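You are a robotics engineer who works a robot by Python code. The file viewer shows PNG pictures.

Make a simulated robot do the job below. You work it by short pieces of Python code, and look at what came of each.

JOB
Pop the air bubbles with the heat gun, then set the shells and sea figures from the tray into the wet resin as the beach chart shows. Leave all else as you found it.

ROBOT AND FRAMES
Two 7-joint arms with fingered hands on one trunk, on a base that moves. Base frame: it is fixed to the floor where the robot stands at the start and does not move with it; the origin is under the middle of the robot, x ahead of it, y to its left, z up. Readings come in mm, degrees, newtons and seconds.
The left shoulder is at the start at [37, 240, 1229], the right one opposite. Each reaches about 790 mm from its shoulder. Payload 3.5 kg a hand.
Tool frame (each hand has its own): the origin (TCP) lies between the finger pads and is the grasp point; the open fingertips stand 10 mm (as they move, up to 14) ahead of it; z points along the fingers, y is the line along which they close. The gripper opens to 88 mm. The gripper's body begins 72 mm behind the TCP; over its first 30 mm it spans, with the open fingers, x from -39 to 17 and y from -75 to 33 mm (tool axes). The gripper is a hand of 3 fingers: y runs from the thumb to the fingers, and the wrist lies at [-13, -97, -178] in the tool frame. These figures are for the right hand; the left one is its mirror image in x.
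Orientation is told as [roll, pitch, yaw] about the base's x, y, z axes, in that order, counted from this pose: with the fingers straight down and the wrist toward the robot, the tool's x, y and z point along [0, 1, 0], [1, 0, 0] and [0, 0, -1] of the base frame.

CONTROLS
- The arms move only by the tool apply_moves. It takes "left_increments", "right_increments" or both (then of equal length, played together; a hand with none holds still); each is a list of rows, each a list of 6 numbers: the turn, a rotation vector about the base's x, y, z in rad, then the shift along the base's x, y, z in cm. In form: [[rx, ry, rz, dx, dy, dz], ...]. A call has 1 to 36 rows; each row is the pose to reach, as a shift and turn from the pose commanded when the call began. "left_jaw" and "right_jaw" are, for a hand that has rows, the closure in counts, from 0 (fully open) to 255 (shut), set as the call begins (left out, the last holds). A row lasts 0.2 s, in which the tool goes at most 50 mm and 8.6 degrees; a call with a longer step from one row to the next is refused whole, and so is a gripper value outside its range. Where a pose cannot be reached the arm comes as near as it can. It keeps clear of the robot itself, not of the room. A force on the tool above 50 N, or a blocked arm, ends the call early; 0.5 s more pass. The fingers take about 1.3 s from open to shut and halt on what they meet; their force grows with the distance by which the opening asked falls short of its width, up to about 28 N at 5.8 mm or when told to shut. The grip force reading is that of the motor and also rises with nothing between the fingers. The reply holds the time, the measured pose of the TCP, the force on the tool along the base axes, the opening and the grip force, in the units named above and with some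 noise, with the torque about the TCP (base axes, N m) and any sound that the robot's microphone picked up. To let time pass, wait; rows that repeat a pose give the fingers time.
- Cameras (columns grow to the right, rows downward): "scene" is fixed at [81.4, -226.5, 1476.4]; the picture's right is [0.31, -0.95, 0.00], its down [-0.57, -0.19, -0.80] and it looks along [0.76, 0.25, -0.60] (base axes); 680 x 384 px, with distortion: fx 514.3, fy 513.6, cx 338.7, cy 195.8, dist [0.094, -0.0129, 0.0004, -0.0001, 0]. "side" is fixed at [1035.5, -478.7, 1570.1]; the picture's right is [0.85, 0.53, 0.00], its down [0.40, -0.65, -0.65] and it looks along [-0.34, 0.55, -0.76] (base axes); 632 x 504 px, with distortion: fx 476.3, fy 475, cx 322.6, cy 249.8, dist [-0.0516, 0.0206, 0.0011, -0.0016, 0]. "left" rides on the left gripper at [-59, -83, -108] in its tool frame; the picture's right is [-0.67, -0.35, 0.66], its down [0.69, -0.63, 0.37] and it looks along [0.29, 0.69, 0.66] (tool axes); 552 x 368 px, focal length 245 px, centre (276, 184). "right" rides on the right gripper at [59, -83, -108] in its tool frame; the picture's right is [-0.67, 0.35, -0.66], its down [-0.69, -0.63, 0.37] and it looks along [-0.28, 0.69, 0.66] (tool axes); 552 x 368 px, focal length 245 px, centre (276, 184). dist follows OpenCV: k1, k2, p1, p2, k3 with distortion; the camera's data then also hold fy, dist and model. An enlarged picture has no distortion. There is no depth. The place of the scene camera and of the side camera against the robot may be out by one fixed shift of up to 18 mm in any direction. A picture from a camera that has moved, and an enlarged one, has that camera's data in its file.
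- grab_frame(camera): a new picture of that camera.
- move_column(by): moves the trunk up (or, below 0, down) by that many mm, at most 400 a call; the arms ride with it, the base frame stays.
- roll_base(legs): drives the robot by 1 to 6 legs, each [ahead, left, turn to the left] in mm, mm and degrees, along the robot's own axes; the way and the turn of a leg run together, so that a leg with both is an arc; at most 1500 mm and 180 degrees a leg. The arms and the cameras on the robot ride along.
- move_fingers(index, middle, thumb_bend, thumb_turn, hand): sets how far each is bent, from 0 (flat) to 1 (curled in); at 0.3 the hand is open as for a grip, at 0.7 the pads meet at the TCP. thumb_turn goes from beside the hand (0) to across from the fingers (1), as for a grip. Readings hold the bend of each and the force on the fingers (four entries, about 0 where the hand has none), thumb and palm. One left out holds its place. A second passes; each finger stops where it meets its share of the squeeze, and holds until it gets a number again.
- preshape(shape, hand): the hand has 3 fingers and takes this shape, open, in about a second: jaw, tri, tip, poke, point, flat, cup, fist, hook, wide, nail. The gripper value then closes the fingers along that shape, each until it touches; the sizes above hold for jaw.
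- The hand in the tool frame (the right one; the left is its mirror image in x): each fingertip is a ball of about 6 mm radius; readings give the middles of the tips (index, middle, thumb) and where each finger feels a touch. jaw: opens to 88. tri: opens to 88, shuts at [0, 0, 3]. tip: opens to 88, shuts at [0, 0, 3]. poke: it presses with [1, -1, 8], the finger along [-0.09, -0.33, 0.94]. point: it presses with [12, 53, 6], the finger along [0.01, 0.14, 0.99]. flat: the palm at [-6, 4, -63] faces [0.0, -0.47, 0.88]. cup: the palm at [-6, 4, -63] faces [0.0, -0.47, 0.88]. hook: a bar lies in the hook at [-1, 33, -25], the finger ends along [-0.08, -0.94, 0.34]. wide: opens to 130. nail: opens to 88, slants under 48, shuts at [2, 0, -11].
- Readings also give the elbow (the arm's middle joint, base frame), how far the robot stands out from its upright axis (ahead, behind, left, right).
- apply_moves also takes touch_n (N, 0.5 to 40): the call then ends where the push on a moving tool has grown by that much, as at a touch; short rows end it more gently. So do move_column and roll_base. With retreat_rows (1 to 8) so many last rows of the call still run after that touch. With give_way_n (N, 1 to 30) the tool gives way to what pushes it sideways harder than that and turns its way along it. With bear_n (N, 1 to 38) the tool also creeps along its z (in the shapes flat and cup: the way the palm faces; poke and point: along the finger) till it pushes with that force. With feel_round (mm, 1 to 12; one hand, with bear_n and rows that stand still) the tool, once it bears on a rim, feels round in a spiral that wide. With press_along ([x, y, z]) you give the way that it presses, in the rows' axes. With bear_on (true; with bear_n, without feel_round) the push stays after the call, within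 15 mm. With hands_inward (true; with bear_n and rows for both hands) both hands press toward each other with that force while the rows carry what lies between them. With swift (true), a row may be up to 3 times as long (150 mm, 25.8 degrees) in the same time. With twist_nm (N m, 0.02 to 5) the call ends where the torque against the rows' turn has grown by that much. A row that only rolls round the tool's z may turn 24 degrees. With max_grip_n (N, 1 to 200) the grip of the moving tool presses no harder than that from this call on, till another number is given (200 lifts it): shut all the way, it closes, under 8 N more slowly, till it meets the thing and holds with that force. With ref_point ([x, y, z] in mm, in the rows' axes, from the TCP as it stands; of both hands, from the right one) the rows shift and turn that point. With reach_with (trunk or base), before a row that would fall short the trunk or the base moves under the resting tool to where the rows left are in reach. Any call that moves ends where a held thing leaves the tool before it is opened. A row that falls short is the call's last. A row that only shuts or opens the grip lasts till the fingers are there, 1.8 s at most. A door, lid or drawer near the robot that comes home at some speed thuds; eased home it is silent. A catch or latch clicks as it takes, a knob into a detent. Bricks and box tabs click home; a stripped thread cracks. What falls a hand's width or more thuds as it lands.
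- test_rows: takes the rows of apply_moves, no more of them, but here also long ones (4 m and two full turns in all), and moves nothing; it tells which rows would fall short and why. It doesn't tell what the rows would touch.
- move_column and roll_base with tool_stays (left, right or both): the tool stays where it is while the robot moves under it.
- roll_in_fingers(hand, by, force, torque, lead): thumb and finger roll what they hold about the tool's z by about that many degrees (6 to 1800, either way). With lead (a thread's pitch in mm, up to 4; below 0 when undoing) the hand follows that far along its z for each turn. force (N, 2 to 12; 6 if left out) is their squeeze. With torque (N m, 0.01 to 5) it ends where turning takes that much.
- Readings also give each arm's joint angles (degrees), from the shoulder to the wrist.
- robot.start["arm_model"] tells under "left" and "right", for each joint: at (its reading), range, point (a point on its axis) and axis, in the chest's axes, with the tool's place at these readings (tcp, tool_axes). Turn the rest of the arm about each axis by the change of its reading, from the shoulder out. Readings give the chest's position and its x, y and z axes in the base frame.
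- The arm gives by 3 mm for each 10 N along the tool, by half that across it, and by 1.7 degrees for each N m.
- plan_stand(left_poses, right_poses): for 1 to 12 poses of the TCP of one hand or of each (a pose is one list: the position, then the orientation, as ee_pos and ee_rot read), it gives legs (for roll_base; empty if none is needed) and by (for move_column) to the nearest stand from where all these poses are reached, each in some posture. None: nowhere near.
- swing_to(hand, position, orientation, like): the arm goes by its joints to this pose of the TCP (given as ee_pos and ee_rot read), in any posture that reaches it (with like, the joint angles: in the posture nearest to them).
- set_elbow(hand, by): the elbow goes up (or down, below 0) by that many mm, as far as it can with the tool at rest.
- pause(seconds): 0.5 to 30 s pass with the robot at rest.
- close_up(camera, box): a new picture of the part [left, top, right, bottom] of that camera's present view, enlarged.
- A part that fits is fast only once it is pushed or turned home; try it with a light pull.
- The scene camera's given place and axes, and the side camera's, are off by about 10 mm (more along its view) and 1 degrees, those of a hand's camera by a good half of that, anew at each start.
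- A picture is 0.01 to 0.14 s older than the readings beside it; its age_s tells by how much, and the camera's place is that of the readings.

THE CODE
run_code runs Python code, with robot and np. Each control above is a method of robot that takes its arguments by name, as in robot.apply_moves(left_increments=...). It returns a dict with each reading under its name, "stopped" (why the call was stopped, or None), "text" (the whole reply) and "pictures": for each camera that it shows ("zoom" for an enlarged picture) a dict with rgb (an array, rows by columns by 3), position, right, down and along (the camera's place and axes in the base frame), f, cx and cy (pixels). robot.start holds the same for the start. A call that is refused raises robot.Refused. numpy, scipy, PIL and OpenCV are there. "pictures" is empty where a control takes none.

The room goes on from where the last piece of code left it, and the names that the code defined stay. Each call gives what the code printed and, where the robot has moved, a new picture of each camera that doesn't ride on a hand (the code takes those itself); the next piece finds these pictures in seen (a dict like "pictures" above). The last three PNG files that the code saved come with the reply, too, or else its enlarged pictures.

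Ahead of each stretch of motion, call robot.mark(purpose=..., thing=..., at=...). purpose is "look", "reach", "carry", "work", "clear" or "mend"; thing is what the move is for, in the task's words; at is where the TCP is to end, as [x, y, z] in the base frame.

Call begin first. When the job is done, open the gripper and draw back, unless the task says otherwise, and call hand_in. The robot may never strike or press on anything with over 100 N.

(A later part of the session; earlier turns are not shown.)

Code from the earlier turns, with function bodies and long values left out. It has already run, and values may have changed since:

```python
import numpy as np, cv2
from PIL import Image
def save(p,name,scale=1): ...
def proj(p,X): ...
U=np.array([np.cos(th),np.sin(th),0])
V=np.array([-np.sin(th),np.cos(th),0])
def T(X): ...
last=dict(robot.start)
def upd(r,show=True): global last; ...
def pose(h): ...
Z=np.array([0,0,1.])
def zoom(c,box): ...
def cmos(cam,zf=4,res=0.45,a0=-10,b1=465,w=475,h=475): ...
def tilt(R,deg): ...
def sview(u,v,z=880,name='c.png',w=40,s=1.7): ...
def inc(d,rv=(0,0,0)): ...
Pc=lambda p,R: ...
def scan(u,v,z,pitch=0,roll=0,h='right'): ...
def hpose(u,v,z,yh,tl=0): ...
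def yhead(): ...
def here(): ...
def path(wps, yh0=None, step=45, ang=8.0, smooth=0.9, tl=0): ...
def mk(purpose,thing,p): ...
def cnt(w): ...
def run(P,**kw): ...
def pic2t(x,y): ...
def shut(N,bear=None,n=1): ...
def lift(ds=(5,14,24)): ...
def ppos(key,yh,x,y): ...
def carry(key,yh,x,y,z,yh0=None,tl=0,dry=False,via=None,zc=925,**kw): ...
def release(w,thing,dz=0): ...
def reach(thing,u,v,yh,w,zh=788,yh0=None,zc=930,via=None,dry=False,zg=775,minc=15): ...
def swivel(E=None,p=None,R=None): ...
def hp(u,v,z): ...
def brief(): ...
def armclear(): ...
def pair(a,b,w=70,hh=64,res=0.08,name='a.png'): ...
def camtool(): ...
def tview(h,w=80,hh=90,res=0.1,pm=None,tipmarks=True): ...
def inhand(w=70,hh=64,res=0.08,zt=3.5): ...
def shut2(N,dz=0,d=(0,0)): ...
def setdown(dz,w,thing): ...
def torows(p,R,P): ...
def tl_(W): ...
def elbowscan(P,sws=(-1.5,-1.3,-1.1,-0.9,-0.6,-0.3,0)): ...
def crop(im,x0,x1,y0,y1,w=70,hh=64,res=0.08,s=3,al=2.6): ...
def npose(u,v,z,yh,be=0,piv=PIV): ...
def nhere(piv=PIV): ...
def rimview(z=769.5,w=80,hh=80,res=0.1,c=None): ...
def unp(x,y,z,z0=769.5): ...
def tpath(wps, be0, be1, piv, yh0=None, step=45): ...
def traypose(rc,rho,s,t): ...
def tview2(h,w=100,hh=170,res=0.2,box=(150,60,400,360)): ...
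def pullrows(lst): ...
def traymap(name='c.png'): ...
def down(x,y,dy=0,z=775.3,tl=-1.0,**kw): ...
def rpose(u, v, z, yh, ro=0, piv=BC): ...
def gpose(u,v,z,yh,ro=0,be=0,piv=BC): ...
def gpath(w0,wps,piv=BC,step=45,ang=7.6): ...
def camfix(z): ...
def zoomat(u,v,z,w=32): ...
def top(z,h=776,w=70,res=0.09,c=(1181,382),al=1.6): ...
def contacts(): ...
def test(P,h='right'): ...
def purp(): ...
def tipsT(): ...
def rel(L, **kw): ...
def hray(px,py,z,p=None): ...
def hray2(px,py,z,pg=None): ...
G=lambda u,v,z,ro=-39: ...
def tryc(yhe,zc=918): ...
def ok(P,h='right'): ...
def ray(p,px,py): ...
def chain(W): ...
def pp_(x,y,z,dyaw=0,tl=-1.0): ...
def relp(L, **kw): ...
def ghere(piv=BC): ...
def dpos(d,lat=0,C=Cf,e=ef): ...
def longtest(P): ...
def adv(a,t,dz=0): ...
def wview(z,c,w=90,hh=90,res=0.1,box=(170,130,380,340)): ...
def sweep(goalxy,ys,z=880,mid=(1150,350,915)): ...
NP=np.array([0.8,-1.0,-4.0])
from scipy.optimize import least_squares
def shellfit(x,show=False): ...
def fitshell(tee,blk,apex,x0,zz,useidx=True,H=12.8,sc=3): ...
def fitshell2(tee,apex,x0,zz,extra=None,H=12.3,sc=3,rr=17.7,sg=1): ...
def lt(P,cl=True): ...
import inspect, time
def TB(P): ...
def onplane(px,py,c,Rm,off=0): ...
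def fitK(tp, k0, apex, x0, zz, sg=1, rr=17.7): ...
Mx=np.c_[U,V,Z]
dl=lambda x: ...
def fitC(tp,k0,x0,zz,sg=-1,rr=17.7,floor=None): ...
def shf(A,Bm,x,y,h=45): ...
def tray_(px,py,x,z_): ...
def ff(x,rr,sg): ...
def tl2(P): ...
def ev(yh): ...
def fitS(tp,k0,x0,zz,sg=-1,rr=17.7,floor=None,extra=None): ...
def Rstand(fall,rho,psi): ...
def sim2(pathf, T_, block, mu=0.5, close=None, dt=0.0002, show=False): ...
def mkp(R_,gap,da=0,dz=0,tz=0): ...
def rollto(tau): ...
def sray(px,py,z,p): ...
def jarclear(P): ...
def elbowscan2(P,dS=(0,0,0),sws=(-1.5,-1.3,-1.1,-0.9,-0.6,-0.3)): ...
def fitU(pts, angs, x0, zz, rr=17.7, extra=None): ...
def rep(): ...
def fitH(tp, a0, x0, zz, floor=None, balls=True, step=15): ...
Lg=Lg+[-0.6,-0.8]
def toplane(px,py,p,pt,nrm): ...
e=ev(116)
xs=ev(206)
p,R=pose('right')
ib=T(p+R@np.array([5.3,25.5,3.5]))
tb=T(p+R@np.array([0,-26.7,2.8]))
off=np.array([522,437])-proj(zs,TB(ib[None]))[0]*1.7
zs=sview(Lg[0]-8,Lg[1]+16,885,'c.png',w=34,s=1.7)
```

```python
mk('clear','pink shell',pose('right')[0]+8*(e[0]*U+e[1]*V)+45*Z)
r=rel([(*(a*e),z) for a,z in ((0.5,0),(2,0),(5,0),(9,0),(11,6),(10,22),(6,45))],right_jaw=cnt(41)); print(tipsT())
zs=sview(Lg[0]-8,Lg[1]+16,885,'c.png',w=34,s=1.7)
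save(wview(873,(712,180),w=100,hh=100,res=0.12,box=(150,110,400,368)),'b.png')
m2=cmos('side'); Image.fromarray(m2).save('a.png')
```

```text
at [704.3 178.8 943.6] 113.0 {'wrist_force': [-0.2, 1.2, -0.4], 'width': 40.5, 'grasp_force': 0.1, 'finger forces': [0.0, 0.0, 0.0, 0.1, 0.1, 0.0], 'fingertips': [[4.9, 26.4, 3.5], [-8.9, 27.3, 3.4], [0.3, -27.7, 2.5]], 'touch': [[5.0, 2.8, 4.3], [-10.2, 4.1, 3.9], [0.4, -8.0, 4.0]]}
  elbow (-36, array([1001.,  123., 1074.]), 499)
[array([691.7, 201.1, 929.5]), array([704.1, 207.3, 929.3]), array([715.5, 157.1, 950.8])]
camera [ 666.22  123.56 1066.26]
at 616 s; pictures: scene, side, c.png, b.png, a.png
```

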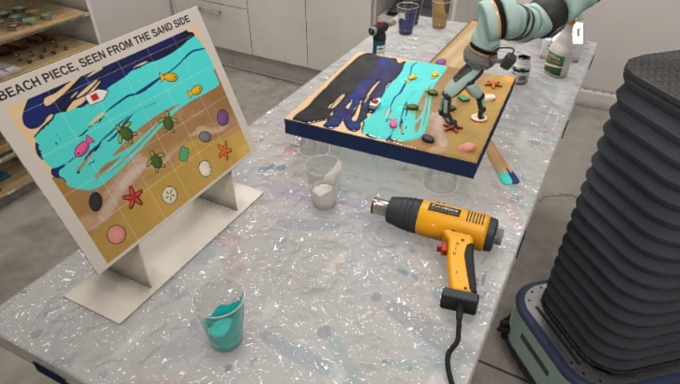

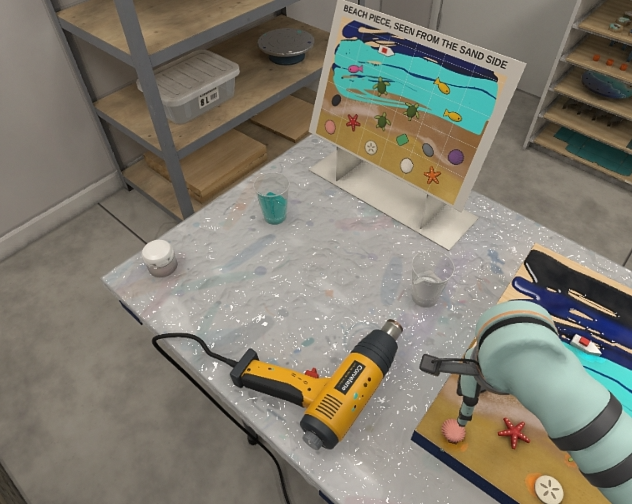

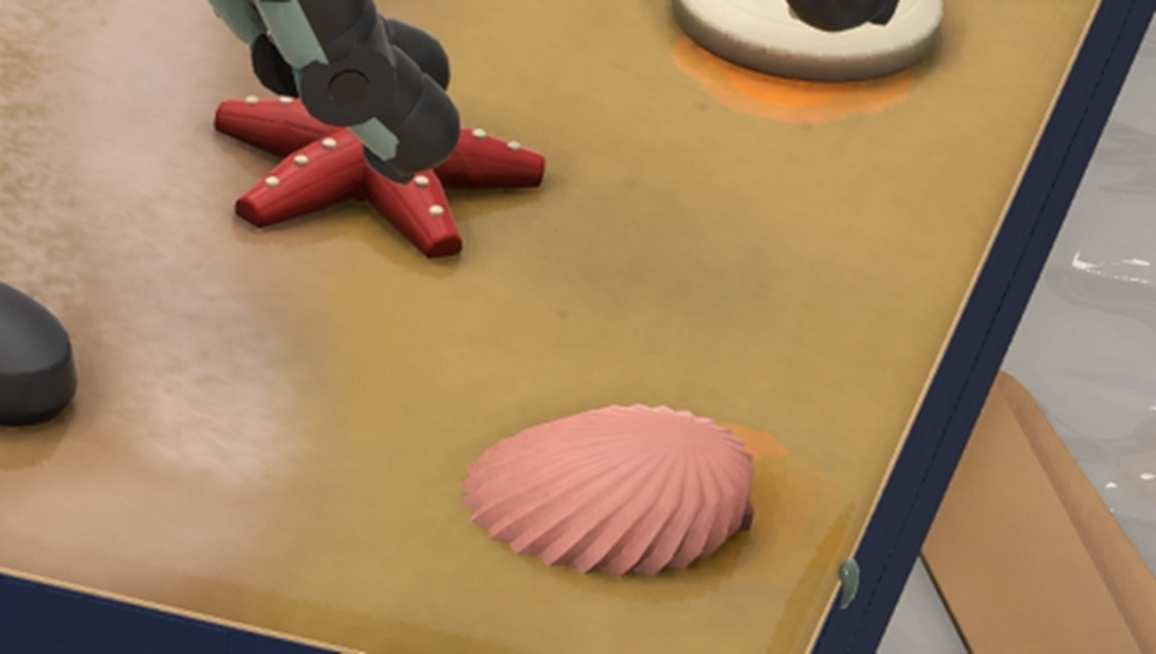

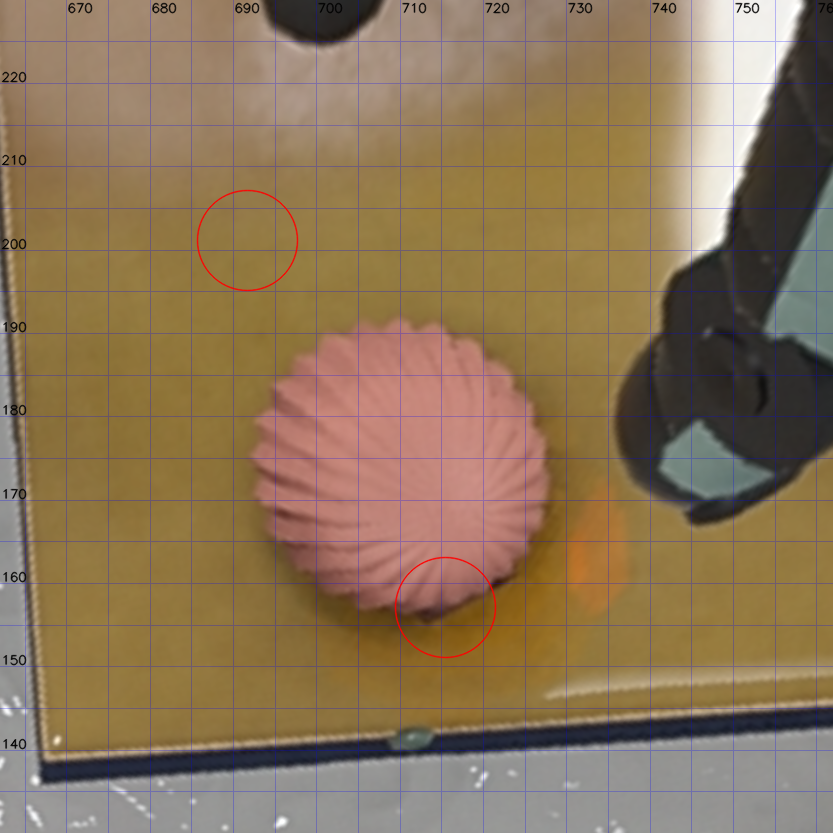

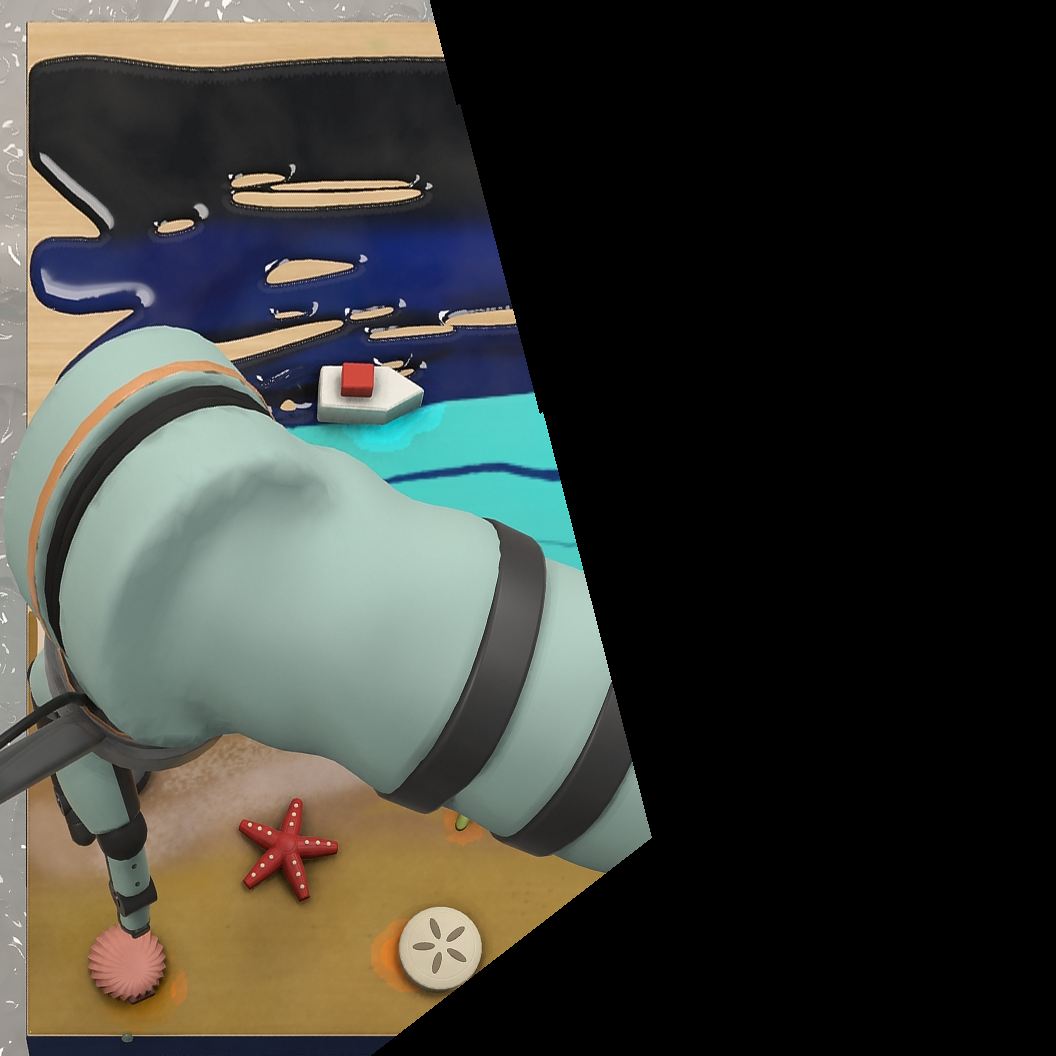

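```python
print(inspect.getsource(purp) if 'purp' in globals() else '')
zs=sview(1360,452,770,'c.png',w=16,s=1.7)
c0,be0,ro0=ghere(NP); print(c0)
P=gpath((*c0,113,0,be0),[(850,300,950,110,0,12),(1050,400,935,106,0,5),(1200,440,915,102,0,0),(1345,452,830,100,0,0),(1360,452,796,100,0,0)],piv=NP,step=48)
print(len(P)); lt(P+[gpose(1360,452,766.5,100,0,0,NP),gpose(1290,412,766.5,40,0,0,NP),gpose(1290,412,780,90,0,0,NP),gpose(1290,372,766.5,90,0,16,NP)]); elbowscan(P)
for x in [gpose(1360,452,766.5,100,0,0,NP),gpose(1290,412,766.5,40,0,0,NP),gpose(1290,412,766.5,90,0,0,NP),gpose(1290,365,775,90,0,-8,NP)]: elbowscan2([x],sws=(-1.3,-1.1,-0.9,-0.6,-0.3,0))
```

```text
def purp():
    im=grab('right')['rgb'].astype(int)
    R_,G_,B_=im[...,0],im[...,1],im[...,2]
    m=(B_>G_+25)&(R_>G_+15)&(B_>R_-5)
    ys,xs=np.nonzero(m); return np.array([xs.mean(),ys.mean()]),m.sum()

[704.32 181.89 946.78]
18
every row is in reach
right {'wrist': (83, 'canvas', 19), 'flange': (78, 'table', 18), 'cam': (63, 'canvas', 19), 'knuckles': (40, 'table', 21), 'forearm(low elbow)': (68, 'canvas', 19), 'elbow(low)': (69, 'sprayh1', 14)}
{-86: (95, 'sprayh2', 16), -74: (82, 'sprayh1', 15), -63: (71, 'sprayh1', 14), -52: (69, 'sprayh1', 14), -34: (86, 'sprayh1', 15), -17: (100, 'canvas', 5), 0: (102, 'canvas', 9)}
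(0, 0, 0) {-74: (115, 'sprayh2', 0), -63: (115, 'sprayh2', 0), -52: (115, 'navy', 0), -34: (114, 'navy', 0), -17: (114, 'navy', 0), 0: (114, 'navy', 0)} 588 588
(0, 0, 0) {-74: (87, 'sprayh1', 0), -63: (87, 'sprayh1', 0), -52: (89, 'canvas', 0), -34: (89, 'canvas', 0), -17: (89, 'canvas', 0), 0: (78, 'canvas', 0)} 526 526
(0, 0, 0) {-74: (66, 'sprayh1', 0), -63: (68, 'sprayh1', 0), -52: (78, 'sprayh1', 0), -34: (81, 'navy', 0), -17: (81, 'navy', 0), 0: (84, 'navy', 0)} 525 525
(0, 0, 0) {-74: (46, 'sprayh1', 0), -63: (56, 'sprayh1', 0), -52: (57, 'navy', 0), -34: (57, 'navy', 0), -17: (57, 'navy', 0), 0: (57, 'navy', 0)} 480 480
at 616 s; pictures: scene, side, c.png
```

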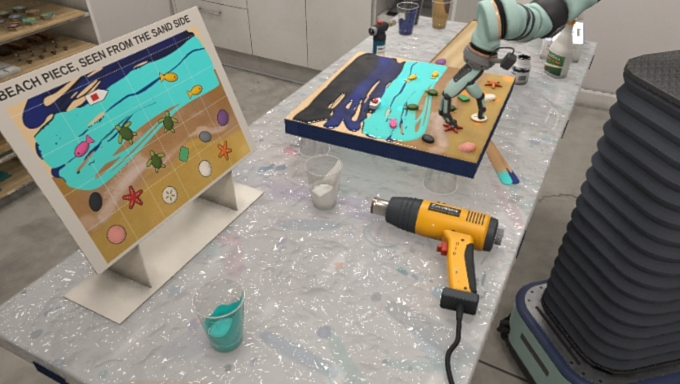

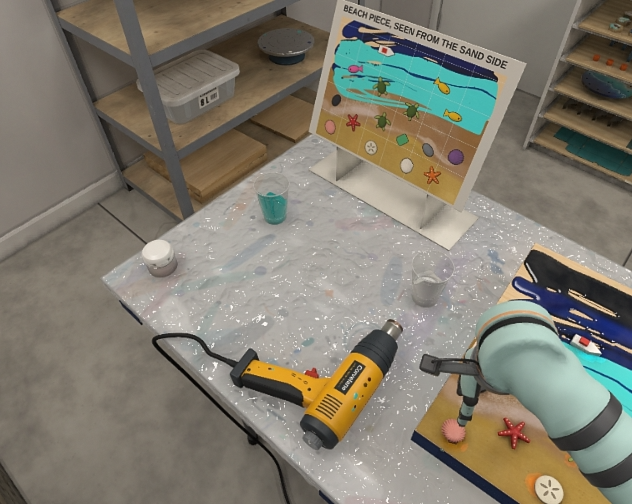

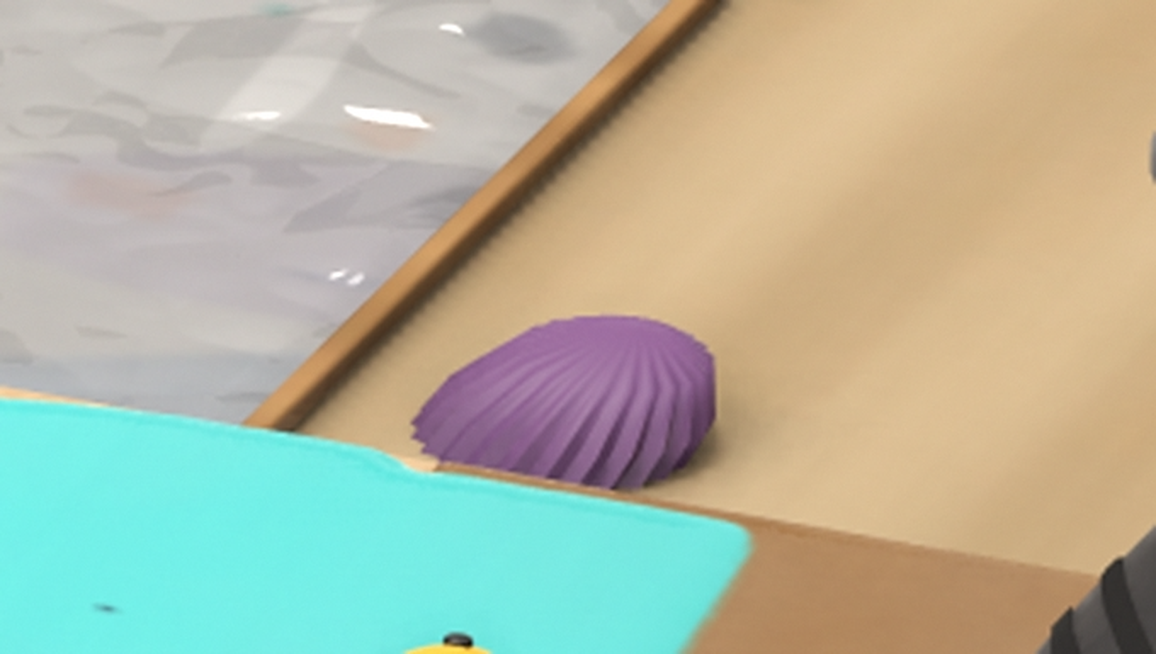

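```python
mk('reach','purple shell',gpose(1360,452,766.5,95,0,0,NP)[0])
r=upd(robot.preshape(shape='nail',hand='right')); brief()
P=gpath((*c0,113,0,be0),[(850,300,950,110,0,12),(1050,400,935,104,0,5),(1200,440,915,98,0,0),(1345,451,830,95,0,0),(1360,451,796,95,0,0)],piv=NP,step=48)
r=run(P,right_jaw=cnt(46),max_grip_n=20); print(tipsT(),armclear())
save(wview(766,(1358,452),w=90,hh=90,res=0.1),'a.png')
zz=zoom('right',[215,205,310,290]); save(zz,'b.png',2)
```

```text
t 616.9 stopped None
at [704.2 178.9 943.3] 113.0 {'wrist_force': [-0.1, 0.1, 0.6], 'width': 77.6, 'grasp_force': 0.0, 'finger forces': [0.0, 0.0, 0.0, 0.0, 0.0, 0.1], 'fingertips': [[-0.4, 49.2, 1.7], [-8.6, -2.7, -36.4], [0.5, -50.6, 0.5]], 'touch': [[5.0, 2.8, 4.3], [-10.2, 4.1, 3.9], [0.4, -8.0, 4.0]]}
  elbow (-36, array([1005.,  120., 1073.]), 499)
t 621.7 stopped None
at [1358.   448.4  792.2] 95.0 {'wrist_force': [-0.2, 0.1, -0.5], 'width': 45.6, 'grasp_force': 0.1, 'finger forces': [0.1, 0.0, 0.0, 0.1, 0.1, 0.0], 'fingertips': [[0.0, 28.7, -10.5], [-7.9, -3.4, -39.3], [0.2, -30.1, -10.7]], 'touch': [[5.0, 2.8, 4.3], [-10.2, 4.1, 3.9], [0.4, -8.0, 4.0]]}
  elbow (-70, array([1339.,   94., 1084.]), 563)
[array([1357.3,  479.6,  802.7]), array([1368. ,  448.3,  831.5]), array([1362.2,  421. ,  802.9])] {}
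camera [1310.59  364.87  891.64]
at 622 s; pictures: scene, side, a.png, b.png
```

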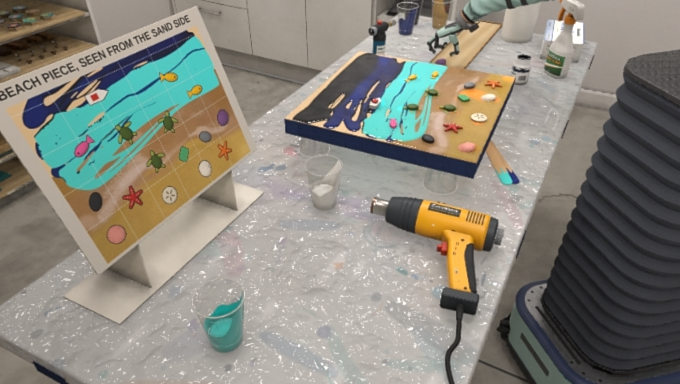

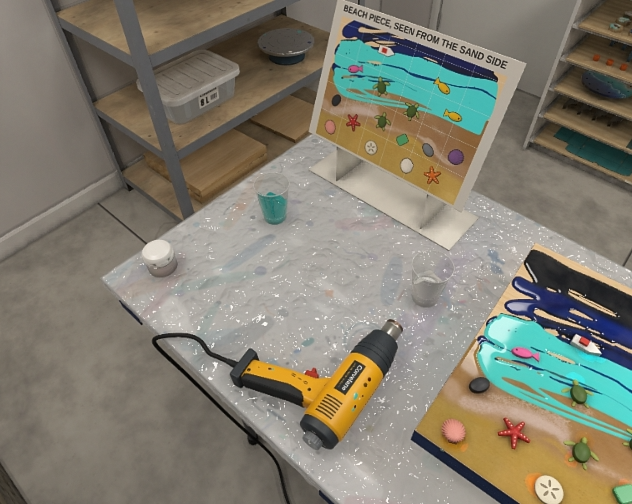

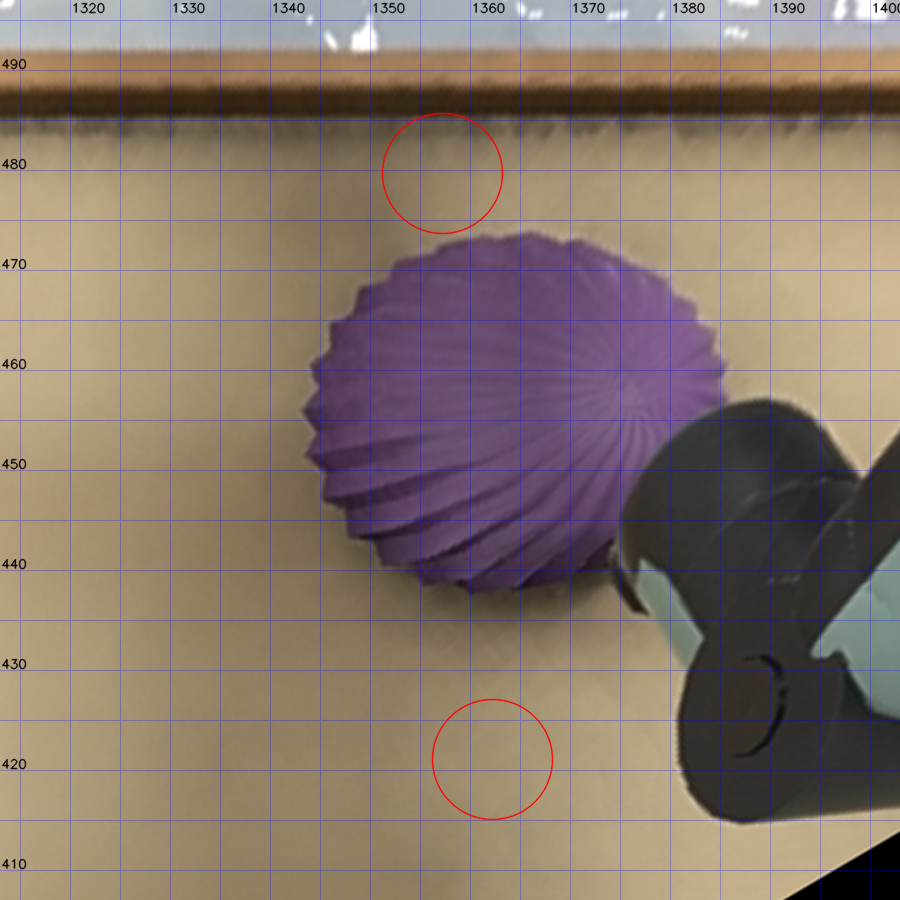

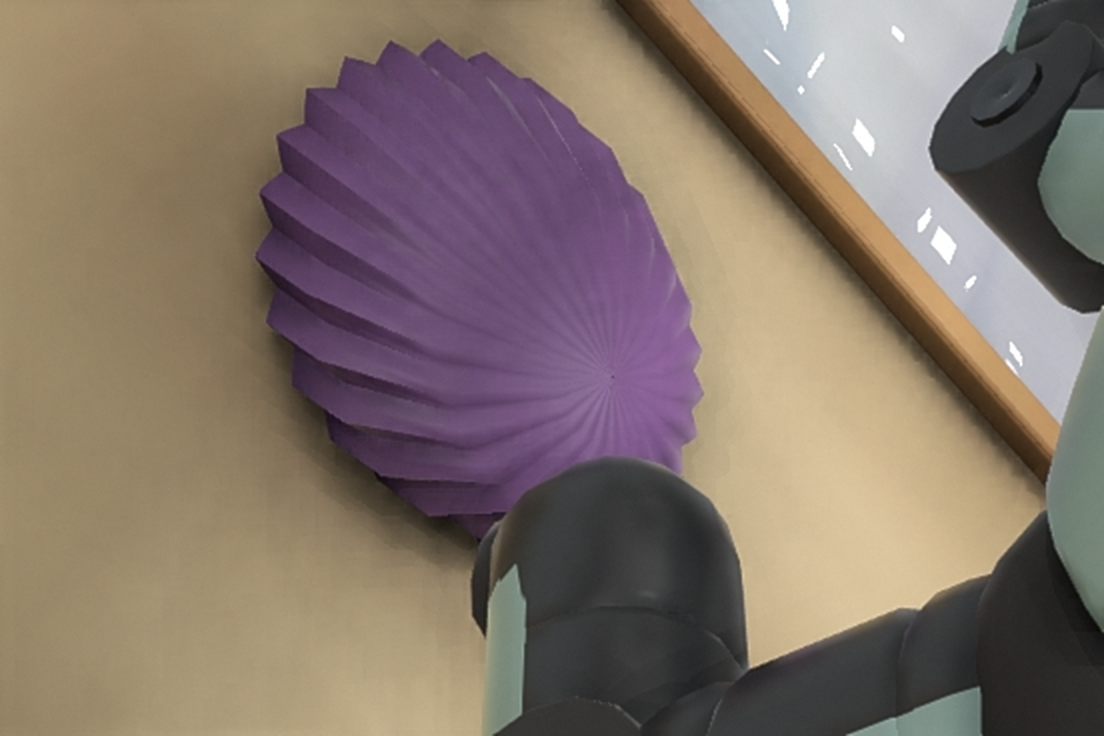

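```python
tp=np.array([(329,437),(292,385),(266,323),(256,258),(259,194),(277,135),(307,88),(345,57),(391,40),(439,39),(486,51)],float)/2
def fitF(tp,apex,x0,zz,z0=766,sg=-1):
    # flat on a floor: centre, angle of first tooth, radius; apex gives the heading
    def f(x):
        a=np.radians(x[2]+sg*15*np.arange(len(tp))); return (proj(zz,TB(np.c_[x[0]+x[3]*np.cos(a),x[1]+x[3]*np.sin(a),z0+0*a]))-tp).ravel()
    s=least_squares(f,[*x0,17.7]); print(s.x.round(2),'rms',np.sqrt((s.fun**2).mean()).round(2))
    for H in (12.3,13.5,15): ap=hray(apex[0]/2,apex[1]/2,z0+H,zz)[:2]-s.x[:2]; print(H,np.linalg.norm(ap).round(1),(np.degrees(np.arctan2(-ap[1],-ap[0]))%360).round(1))
    return s.x
xP=fitF(tp,(612,377),(1361,455,260),zz)
```

```text
[1361.04  455.32  267.44   17.67] rms 0.53
12.3 11.1 147.4
13.5 11.1 141.8
15 11.2 134.8
at 622 s; pictures: none, as the robot has not moved
```

```python
import inspect
print(here(),yhead(),tipsT())
```

```text
[1357.99  448.45  792.2 ] 95.05 [array([1357.3,  479.6,  802.7]), array([1368. ,  448.3,  831.5]), array([1362.2,  421. ,  802.9])]
at 622 s; pictures: none, as the robot has not moved
```

```python
g=robot.grab_frame(camera='right')['pictures']['right']; save(g,'a.png',2)
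g2=robot.grab_frame(camera='side')['pictures']['side']; save(g2,'c.png',2)
save(wview(770,(1350,440),130,130,0.15,(150,100,400,368)),'b.png')
```

```text
camera [1310.59  364.87  891.64]
at 622 s; pictures: a.png, c.png, b.png
```

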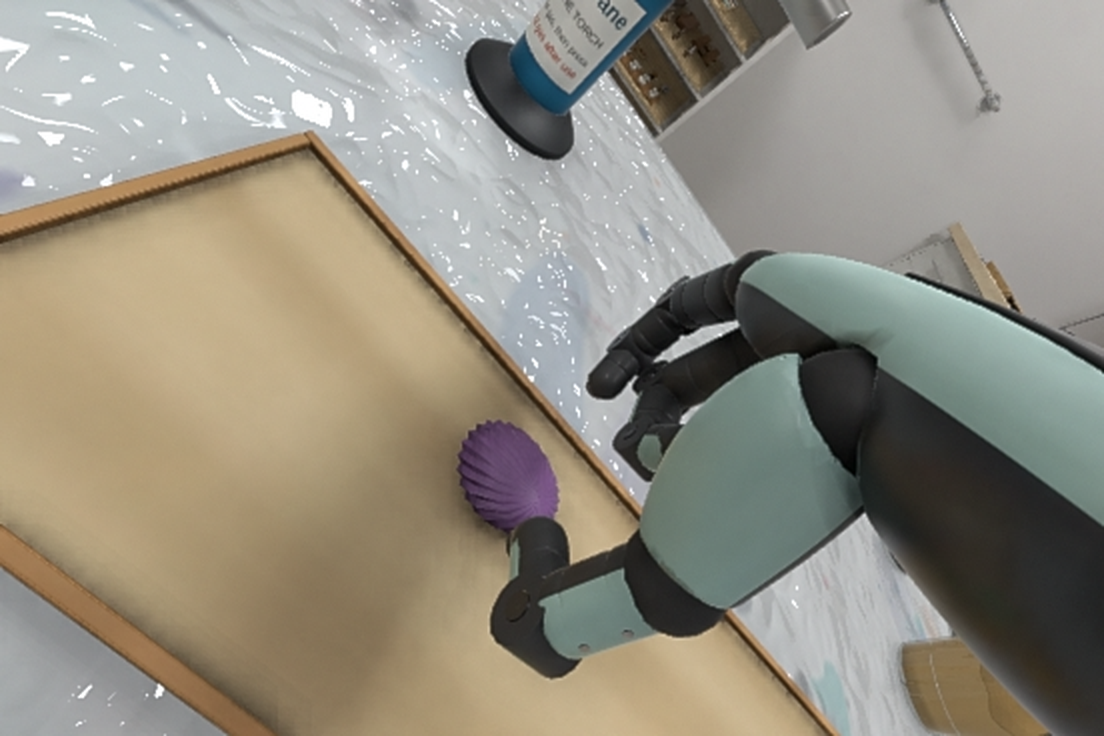

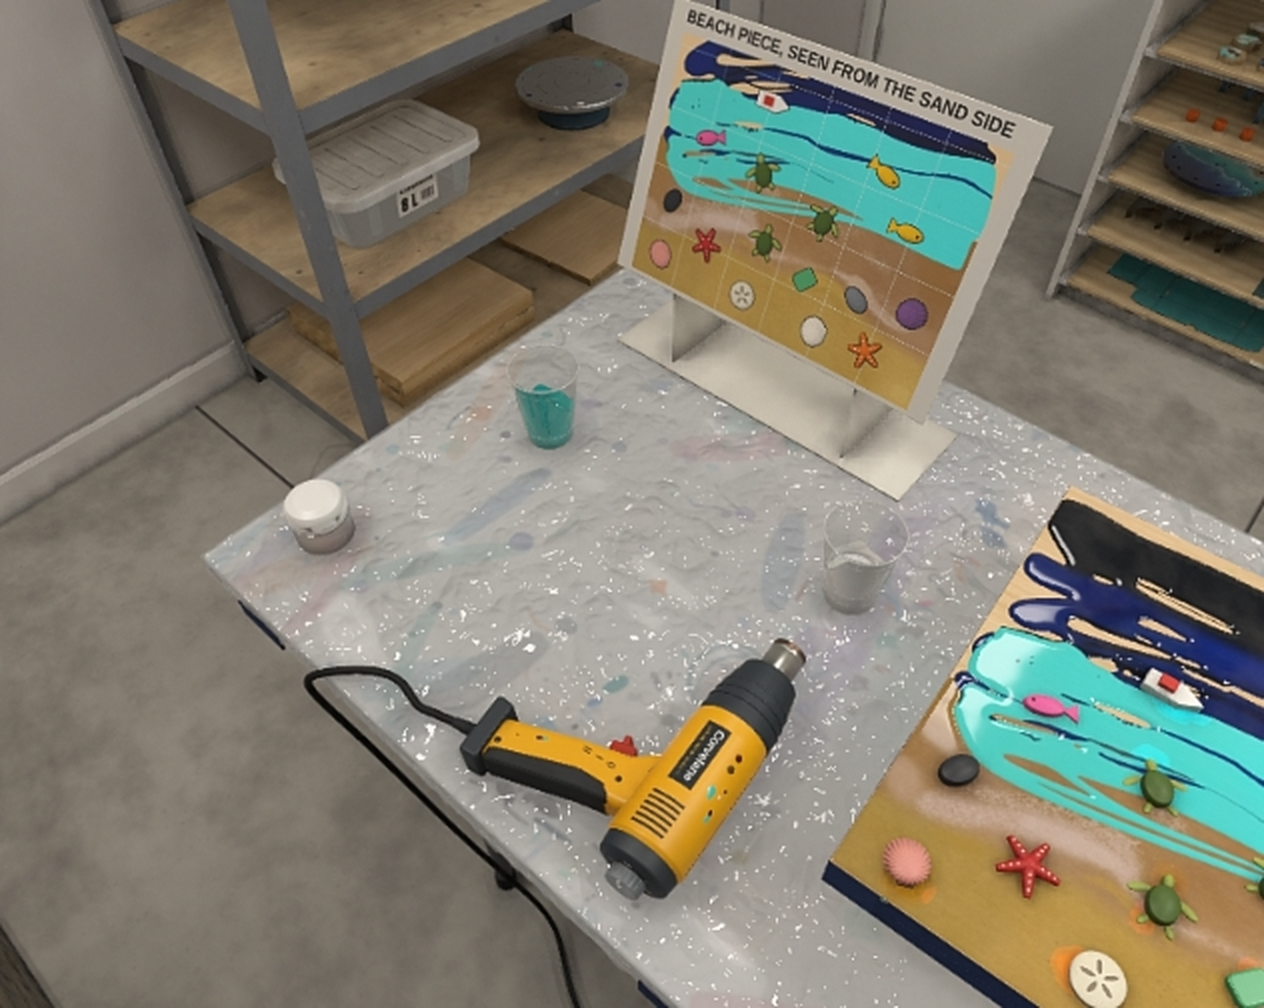

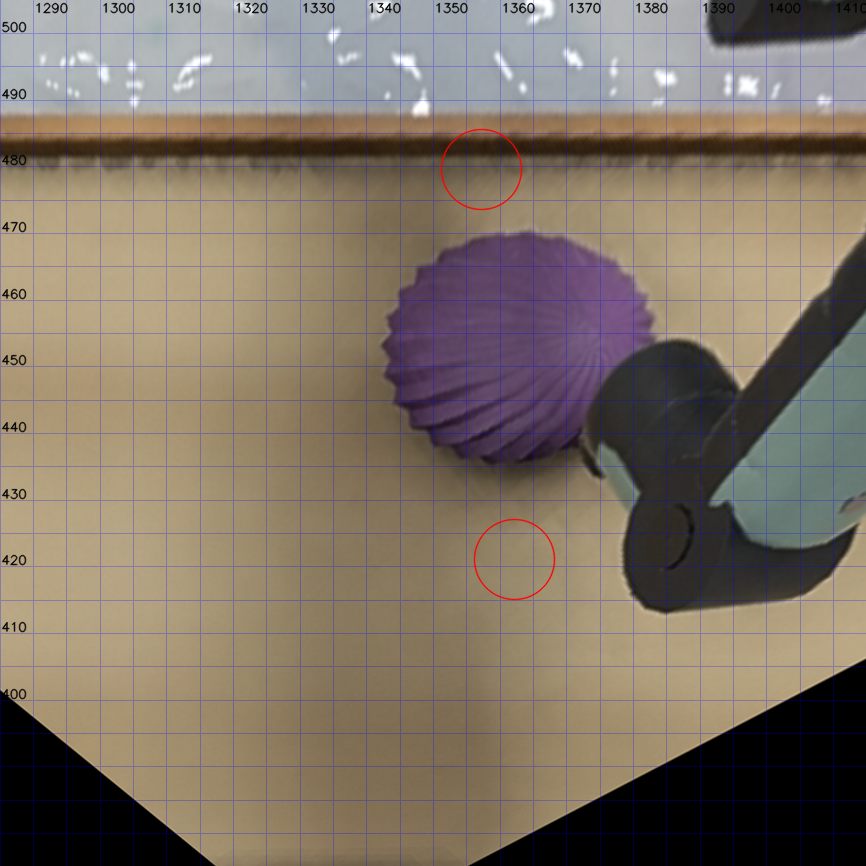

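```python
c,be,ro=ghere(NP); w0=(c[0],c[1],c[2],yhead(),ro,be); print(np.round(w0,1))
P1=gpath(w0,[(1361,455.3,782,68,0,0)],NP)
P2=[gpose(1361,455.3,z,68,0,0,NP) for z in (775,769,766.5)]
P3=gpath((1361,455.3,766.5,68,0,0),[(1285,412,766.5,25,0,0)],NP,step=25,ang=7.6)
P4=gpath((1285,412,766.5,25,0,0),[(1285,412,790,30,0,0),(1285,412,790,104,0,0),(1285,412,766.5,104,0,0)],NP)
print(len(P1),len(P3),len(P4))
test(P1+P2+P3+P4)
elbowscan(P1+P2+P3); elbowscan(P4); print(swivel(), armclear(), jarclear(P3), last['right_joints'] if 'right_joints' in last else [k for k in last])
```

```text
[1359.1  449.9  796.2   95.     0.1    0. ]
5 7 13
every row is in reach
right fingertips at the last pose, as now bent (base frame): [[1665.0, 0.0, 773.0], [1676.0, -32.0, 802.0], [1670.0, -59.0, 774.0]]
{-86: (72, 'canvas', 14), -74: (72, 'canvas', 14), -63: (72, 'canvas', 14), -52: (72, 'canvas', 14), -34: (72, 'canvas', 14), -17: (72, 'canvas', 14), 0: (72, 'canvas', 14)}
{-86: (71, 'sprayh1', 12), -74: (62, 'sprayh1', 8), -63: (61, 'sprayh1', 9), -52: (70, 'sprayh1', 10), -34: (81, 'navy', 12), -17: (80, 'navy', 12), 0: (80, 'canvas', 0)}
(-70, array([1339.,   94., 1084.]), 563) {} (159, 3, (-8, -45, -85)) ['stopped', 'text', 't', 'left_ee_pos', 'left_ee_rot', 'left_wrist_force', 'left_torque', 'left_width', 'left_grasp_force', 'left_shape', 'left_bend', 'left_finger forces', 'left_fingertips', 'left_joint angles', 'left_elbow', 'right_ee_pos', 'right_ee_rot', 'right_wrist_force', 'right_torque', 'right_width', 'right_grasp_force', 'right_shape', 'right_bend', 'right_finger forces', 'right_fingertips', 'right_joint angles', 'right_elbow', 'trunk travel left (down, up)', 'robot x, y, heading', 'stands out', 'chest position', 'chest axes', 'pictures', 'arm_model', 'right hand out of reach,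 approached as far as the arm can', "right joints allow a turn about the tool's z of", "left joints allow a turn about the tool's z of", 'left_touch', 'left_mean force', 'right_mean force', 'right_touch', 'heard', 'the right wrist leant on something, up to 14 N', 'the left upper arm leant on something, up to 10 N', 'stopped in row 8 (left hand)', 'stopped in row 5 (right hand)', 'stopped in row 3 (right hand)', 'stopped in row 9 (right hand)', 'stopped in row 16 (right hand)', 'stopped in row 4 (right hand)', 'stopped in row 8 (right hand)', 'stopped in row 7 (right hand)', 'stopped in row 1 (right hand)', 'stopped in row 6 (right hand)']
at 622 s; pictures: scene, side
```

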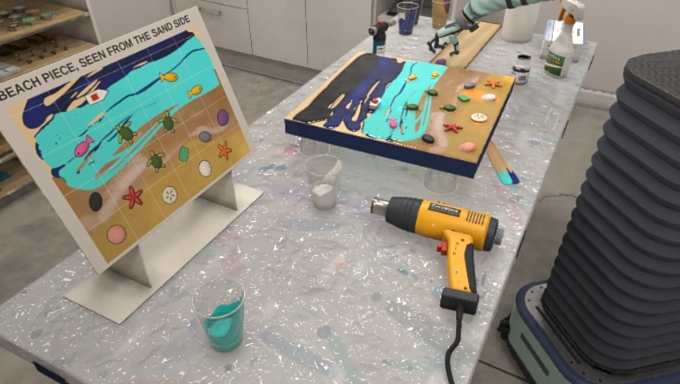

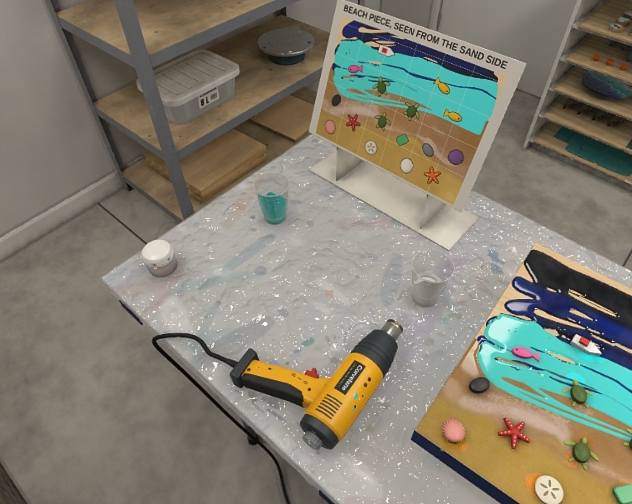

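```python
mk('reach','purple shell',P2[-1][0])
r=run(P1,right_jaw=cnt(40.5))
print(tipsT(),last['right_fingertips'])
save(wview(767,(1361,455),90,90,0.1,(170,130,380,340)),'b.png')
```

```text
t 623.2 stopped None
at [1358.8  456.   780.2] 68.0 {'wrist_force': [-0.1, -0.6, -0.6], 'width': 41.3, 'grasp_force': 0.0, 'finger forces': [0.0, 0.0, 0.0, 0.0, 0.0, 0.1], 'fingertips': [[1.1, 26.4, -11.3], [-7.9, -3.4, -39.3], [0.3, -27.5, -11.3]], 'touch': [[5.0, 2.8, 4.3], [-10.2, 4.1, 3.9], [0.4, -8.0, 4.0]]}
  elbow (-65, array([1319.,  100., 1072.]), 559)
[array([1370.6,  482.4,  791.4]), array([1368. ,  451.4,  819.4]), array([1351.1,  432.1,  791.6])] [[1.1, 26.4, -11.3], [-7.9, -3.4, -39.3], [0.3, -27.5, -11.3]]
camera [1279.54  402.8   879.33]
at 623 s; pictures: scene, side, b.png
```

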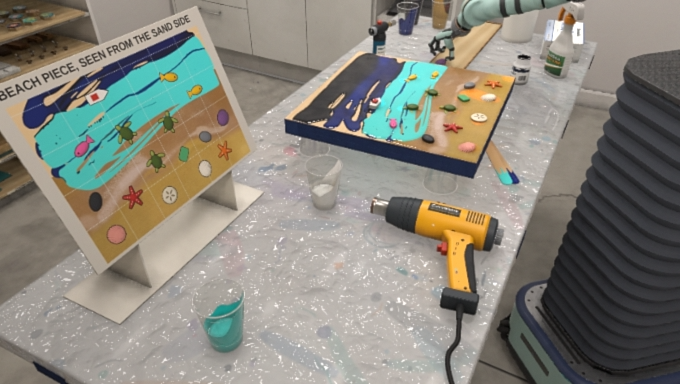

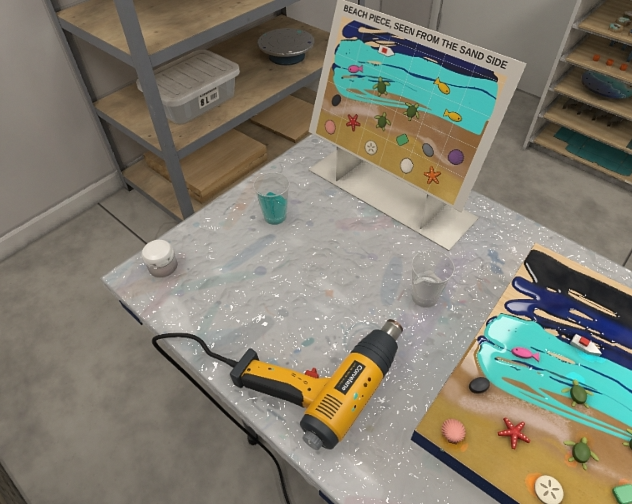

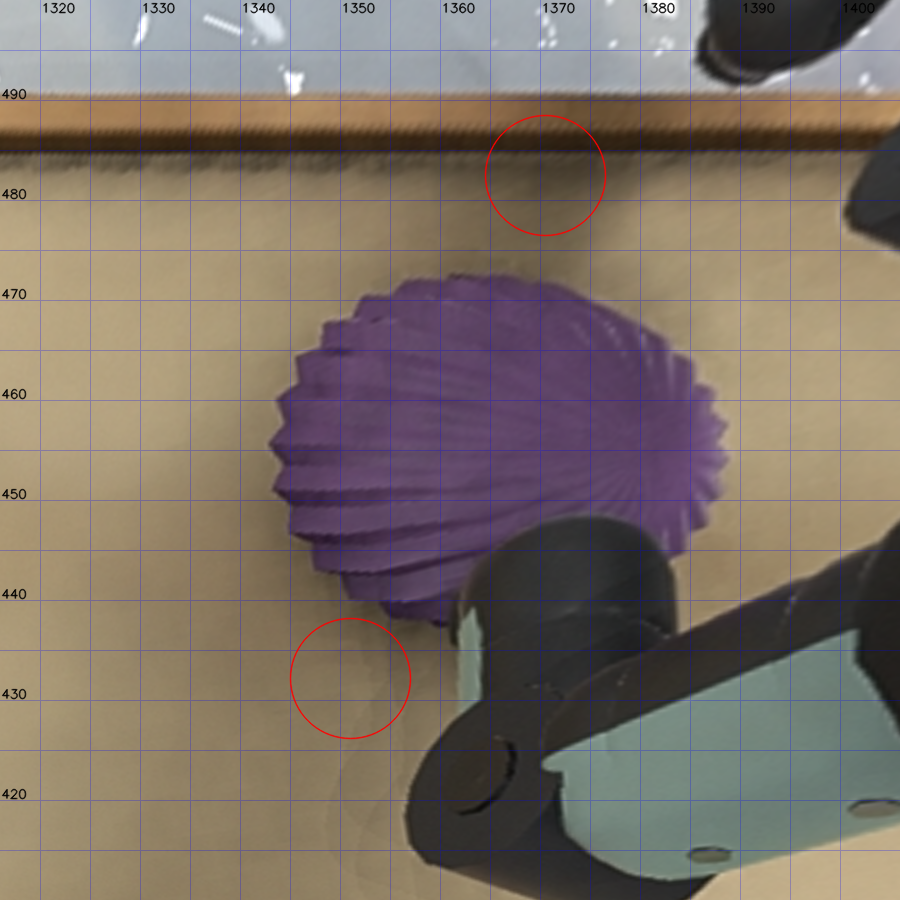

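```python
print(ghere(NP))
c,_,_=ghere(NP)
u0,v0=c[0]-0.7,c[1]-1.9
P2=[gpose(u0,v0,z,68,0,0,NP) for z in (776,770,766.5)]
r=run(P2,touch_n=4)
print(tipsT())
if r and not r['stopped']:
    r=upd(robot.apply_moves(right_increments=[[0]*6],right_jaw=255,max_grip_n=2.5)); brief(); print(tipsT())
save(wview(767,(1361,455),90,90,0.1,(170,130,380,340)),'b.png')
```

```text
(array([1360.5 ,  456.89,  784.21]), np.float64(0.20000000000000004), np.float64(0.49999695375156716))
t 624.8 stopped stopped in row 3 (right hand): the force on the tool changed by as much as was asked; the commanded pose now lies on the row's line, as far along as the tool got
at [1358.3  455.   762.5] 68.0 {'wrist_force': [-0.9, -0.1, 2.0], 'width': 40.4, 'grasp_force': 0.0, 'finger forces': [1.8, 0.0, 0.0, 0.0, 0.1, 0.0], 'fingertips': [[1.1, 26.4, -11.3], [-7.9, -3.4, -39.3], [0.3, -27.5, -11.3]], 'touch': [[0.7, 32.0, -7.9], None, None]}
  elbow (-64, array([1306.,  103., 1068.]), 567)
[array([1369.9,  481.4,  773.9]), array([1367. ,  450.3,  801.8]), array([1350.4,  431.1,  773.7])]
camera [1277.11  400.84  860.34]
at 625 s; pictures: scene, side, b.png
```

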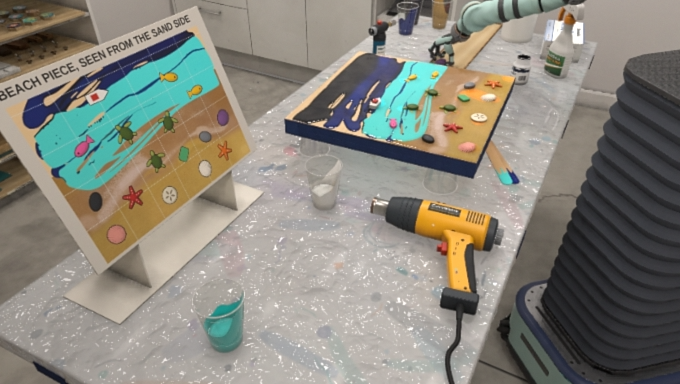

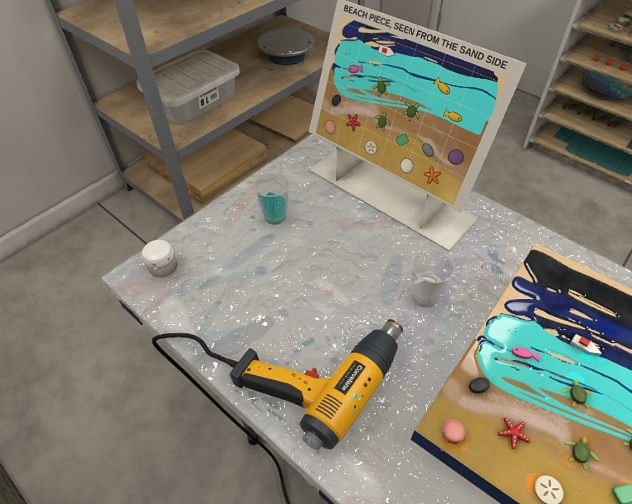

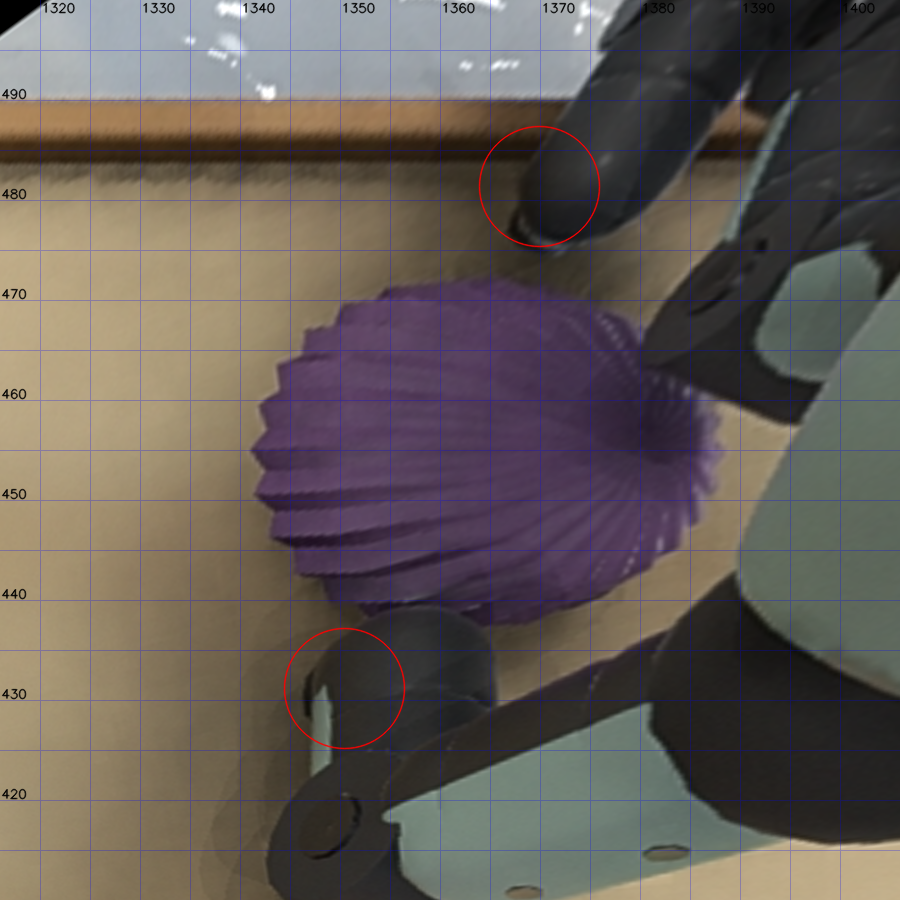

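```python
rw=[[0,0,0]+list((-0.5*U-1.0*V-0.4*Z)/10)]
r=upd(robot.apply_moves(right_increments=rw,right_jaw=255,max_grip_n=2.5)); brief(); print(tipsT()); contacts()
save(wview(767,(1361,455),90,90,0.1,(170,130,380,340)),'b.png')
```

```text
t 625.5 stopped None
at [1358.9  453.8  761.8] 68.0 {'wrist_force': [0.5, 1.0, 1.5], 'width': 31.1, 'grasp_force': 2.3, 'finger forces': [2.8, 0.0, 0.0, 0.1, 1.7, 0.0], 'fingertips': [[0.9, 19.3, -9.5], [-7.9, -3.4, -39.3], [2.1, -22.9, -10.7]], 'touch': [[1.0, 17.0, -4.6], None, [0.1, -18.0, -7.8]]}
  elbow (-64, array([1310.,  103., 1064.]), 567)
[array([1368.1,  473.5,  771.3]), array([1367.6,  449.1,  801.1]), array([1351.1,  434.9,  772.5])]
0 [ 0.1 -2.3  4.9] world -0.9 -2.1 -4.9
2 [-2.   4.9  2.9] world 3.7 3.8 -2.9
camera [1276.03  400.03  860.54]
at 625 s; pictures: scene, side, b.png
```

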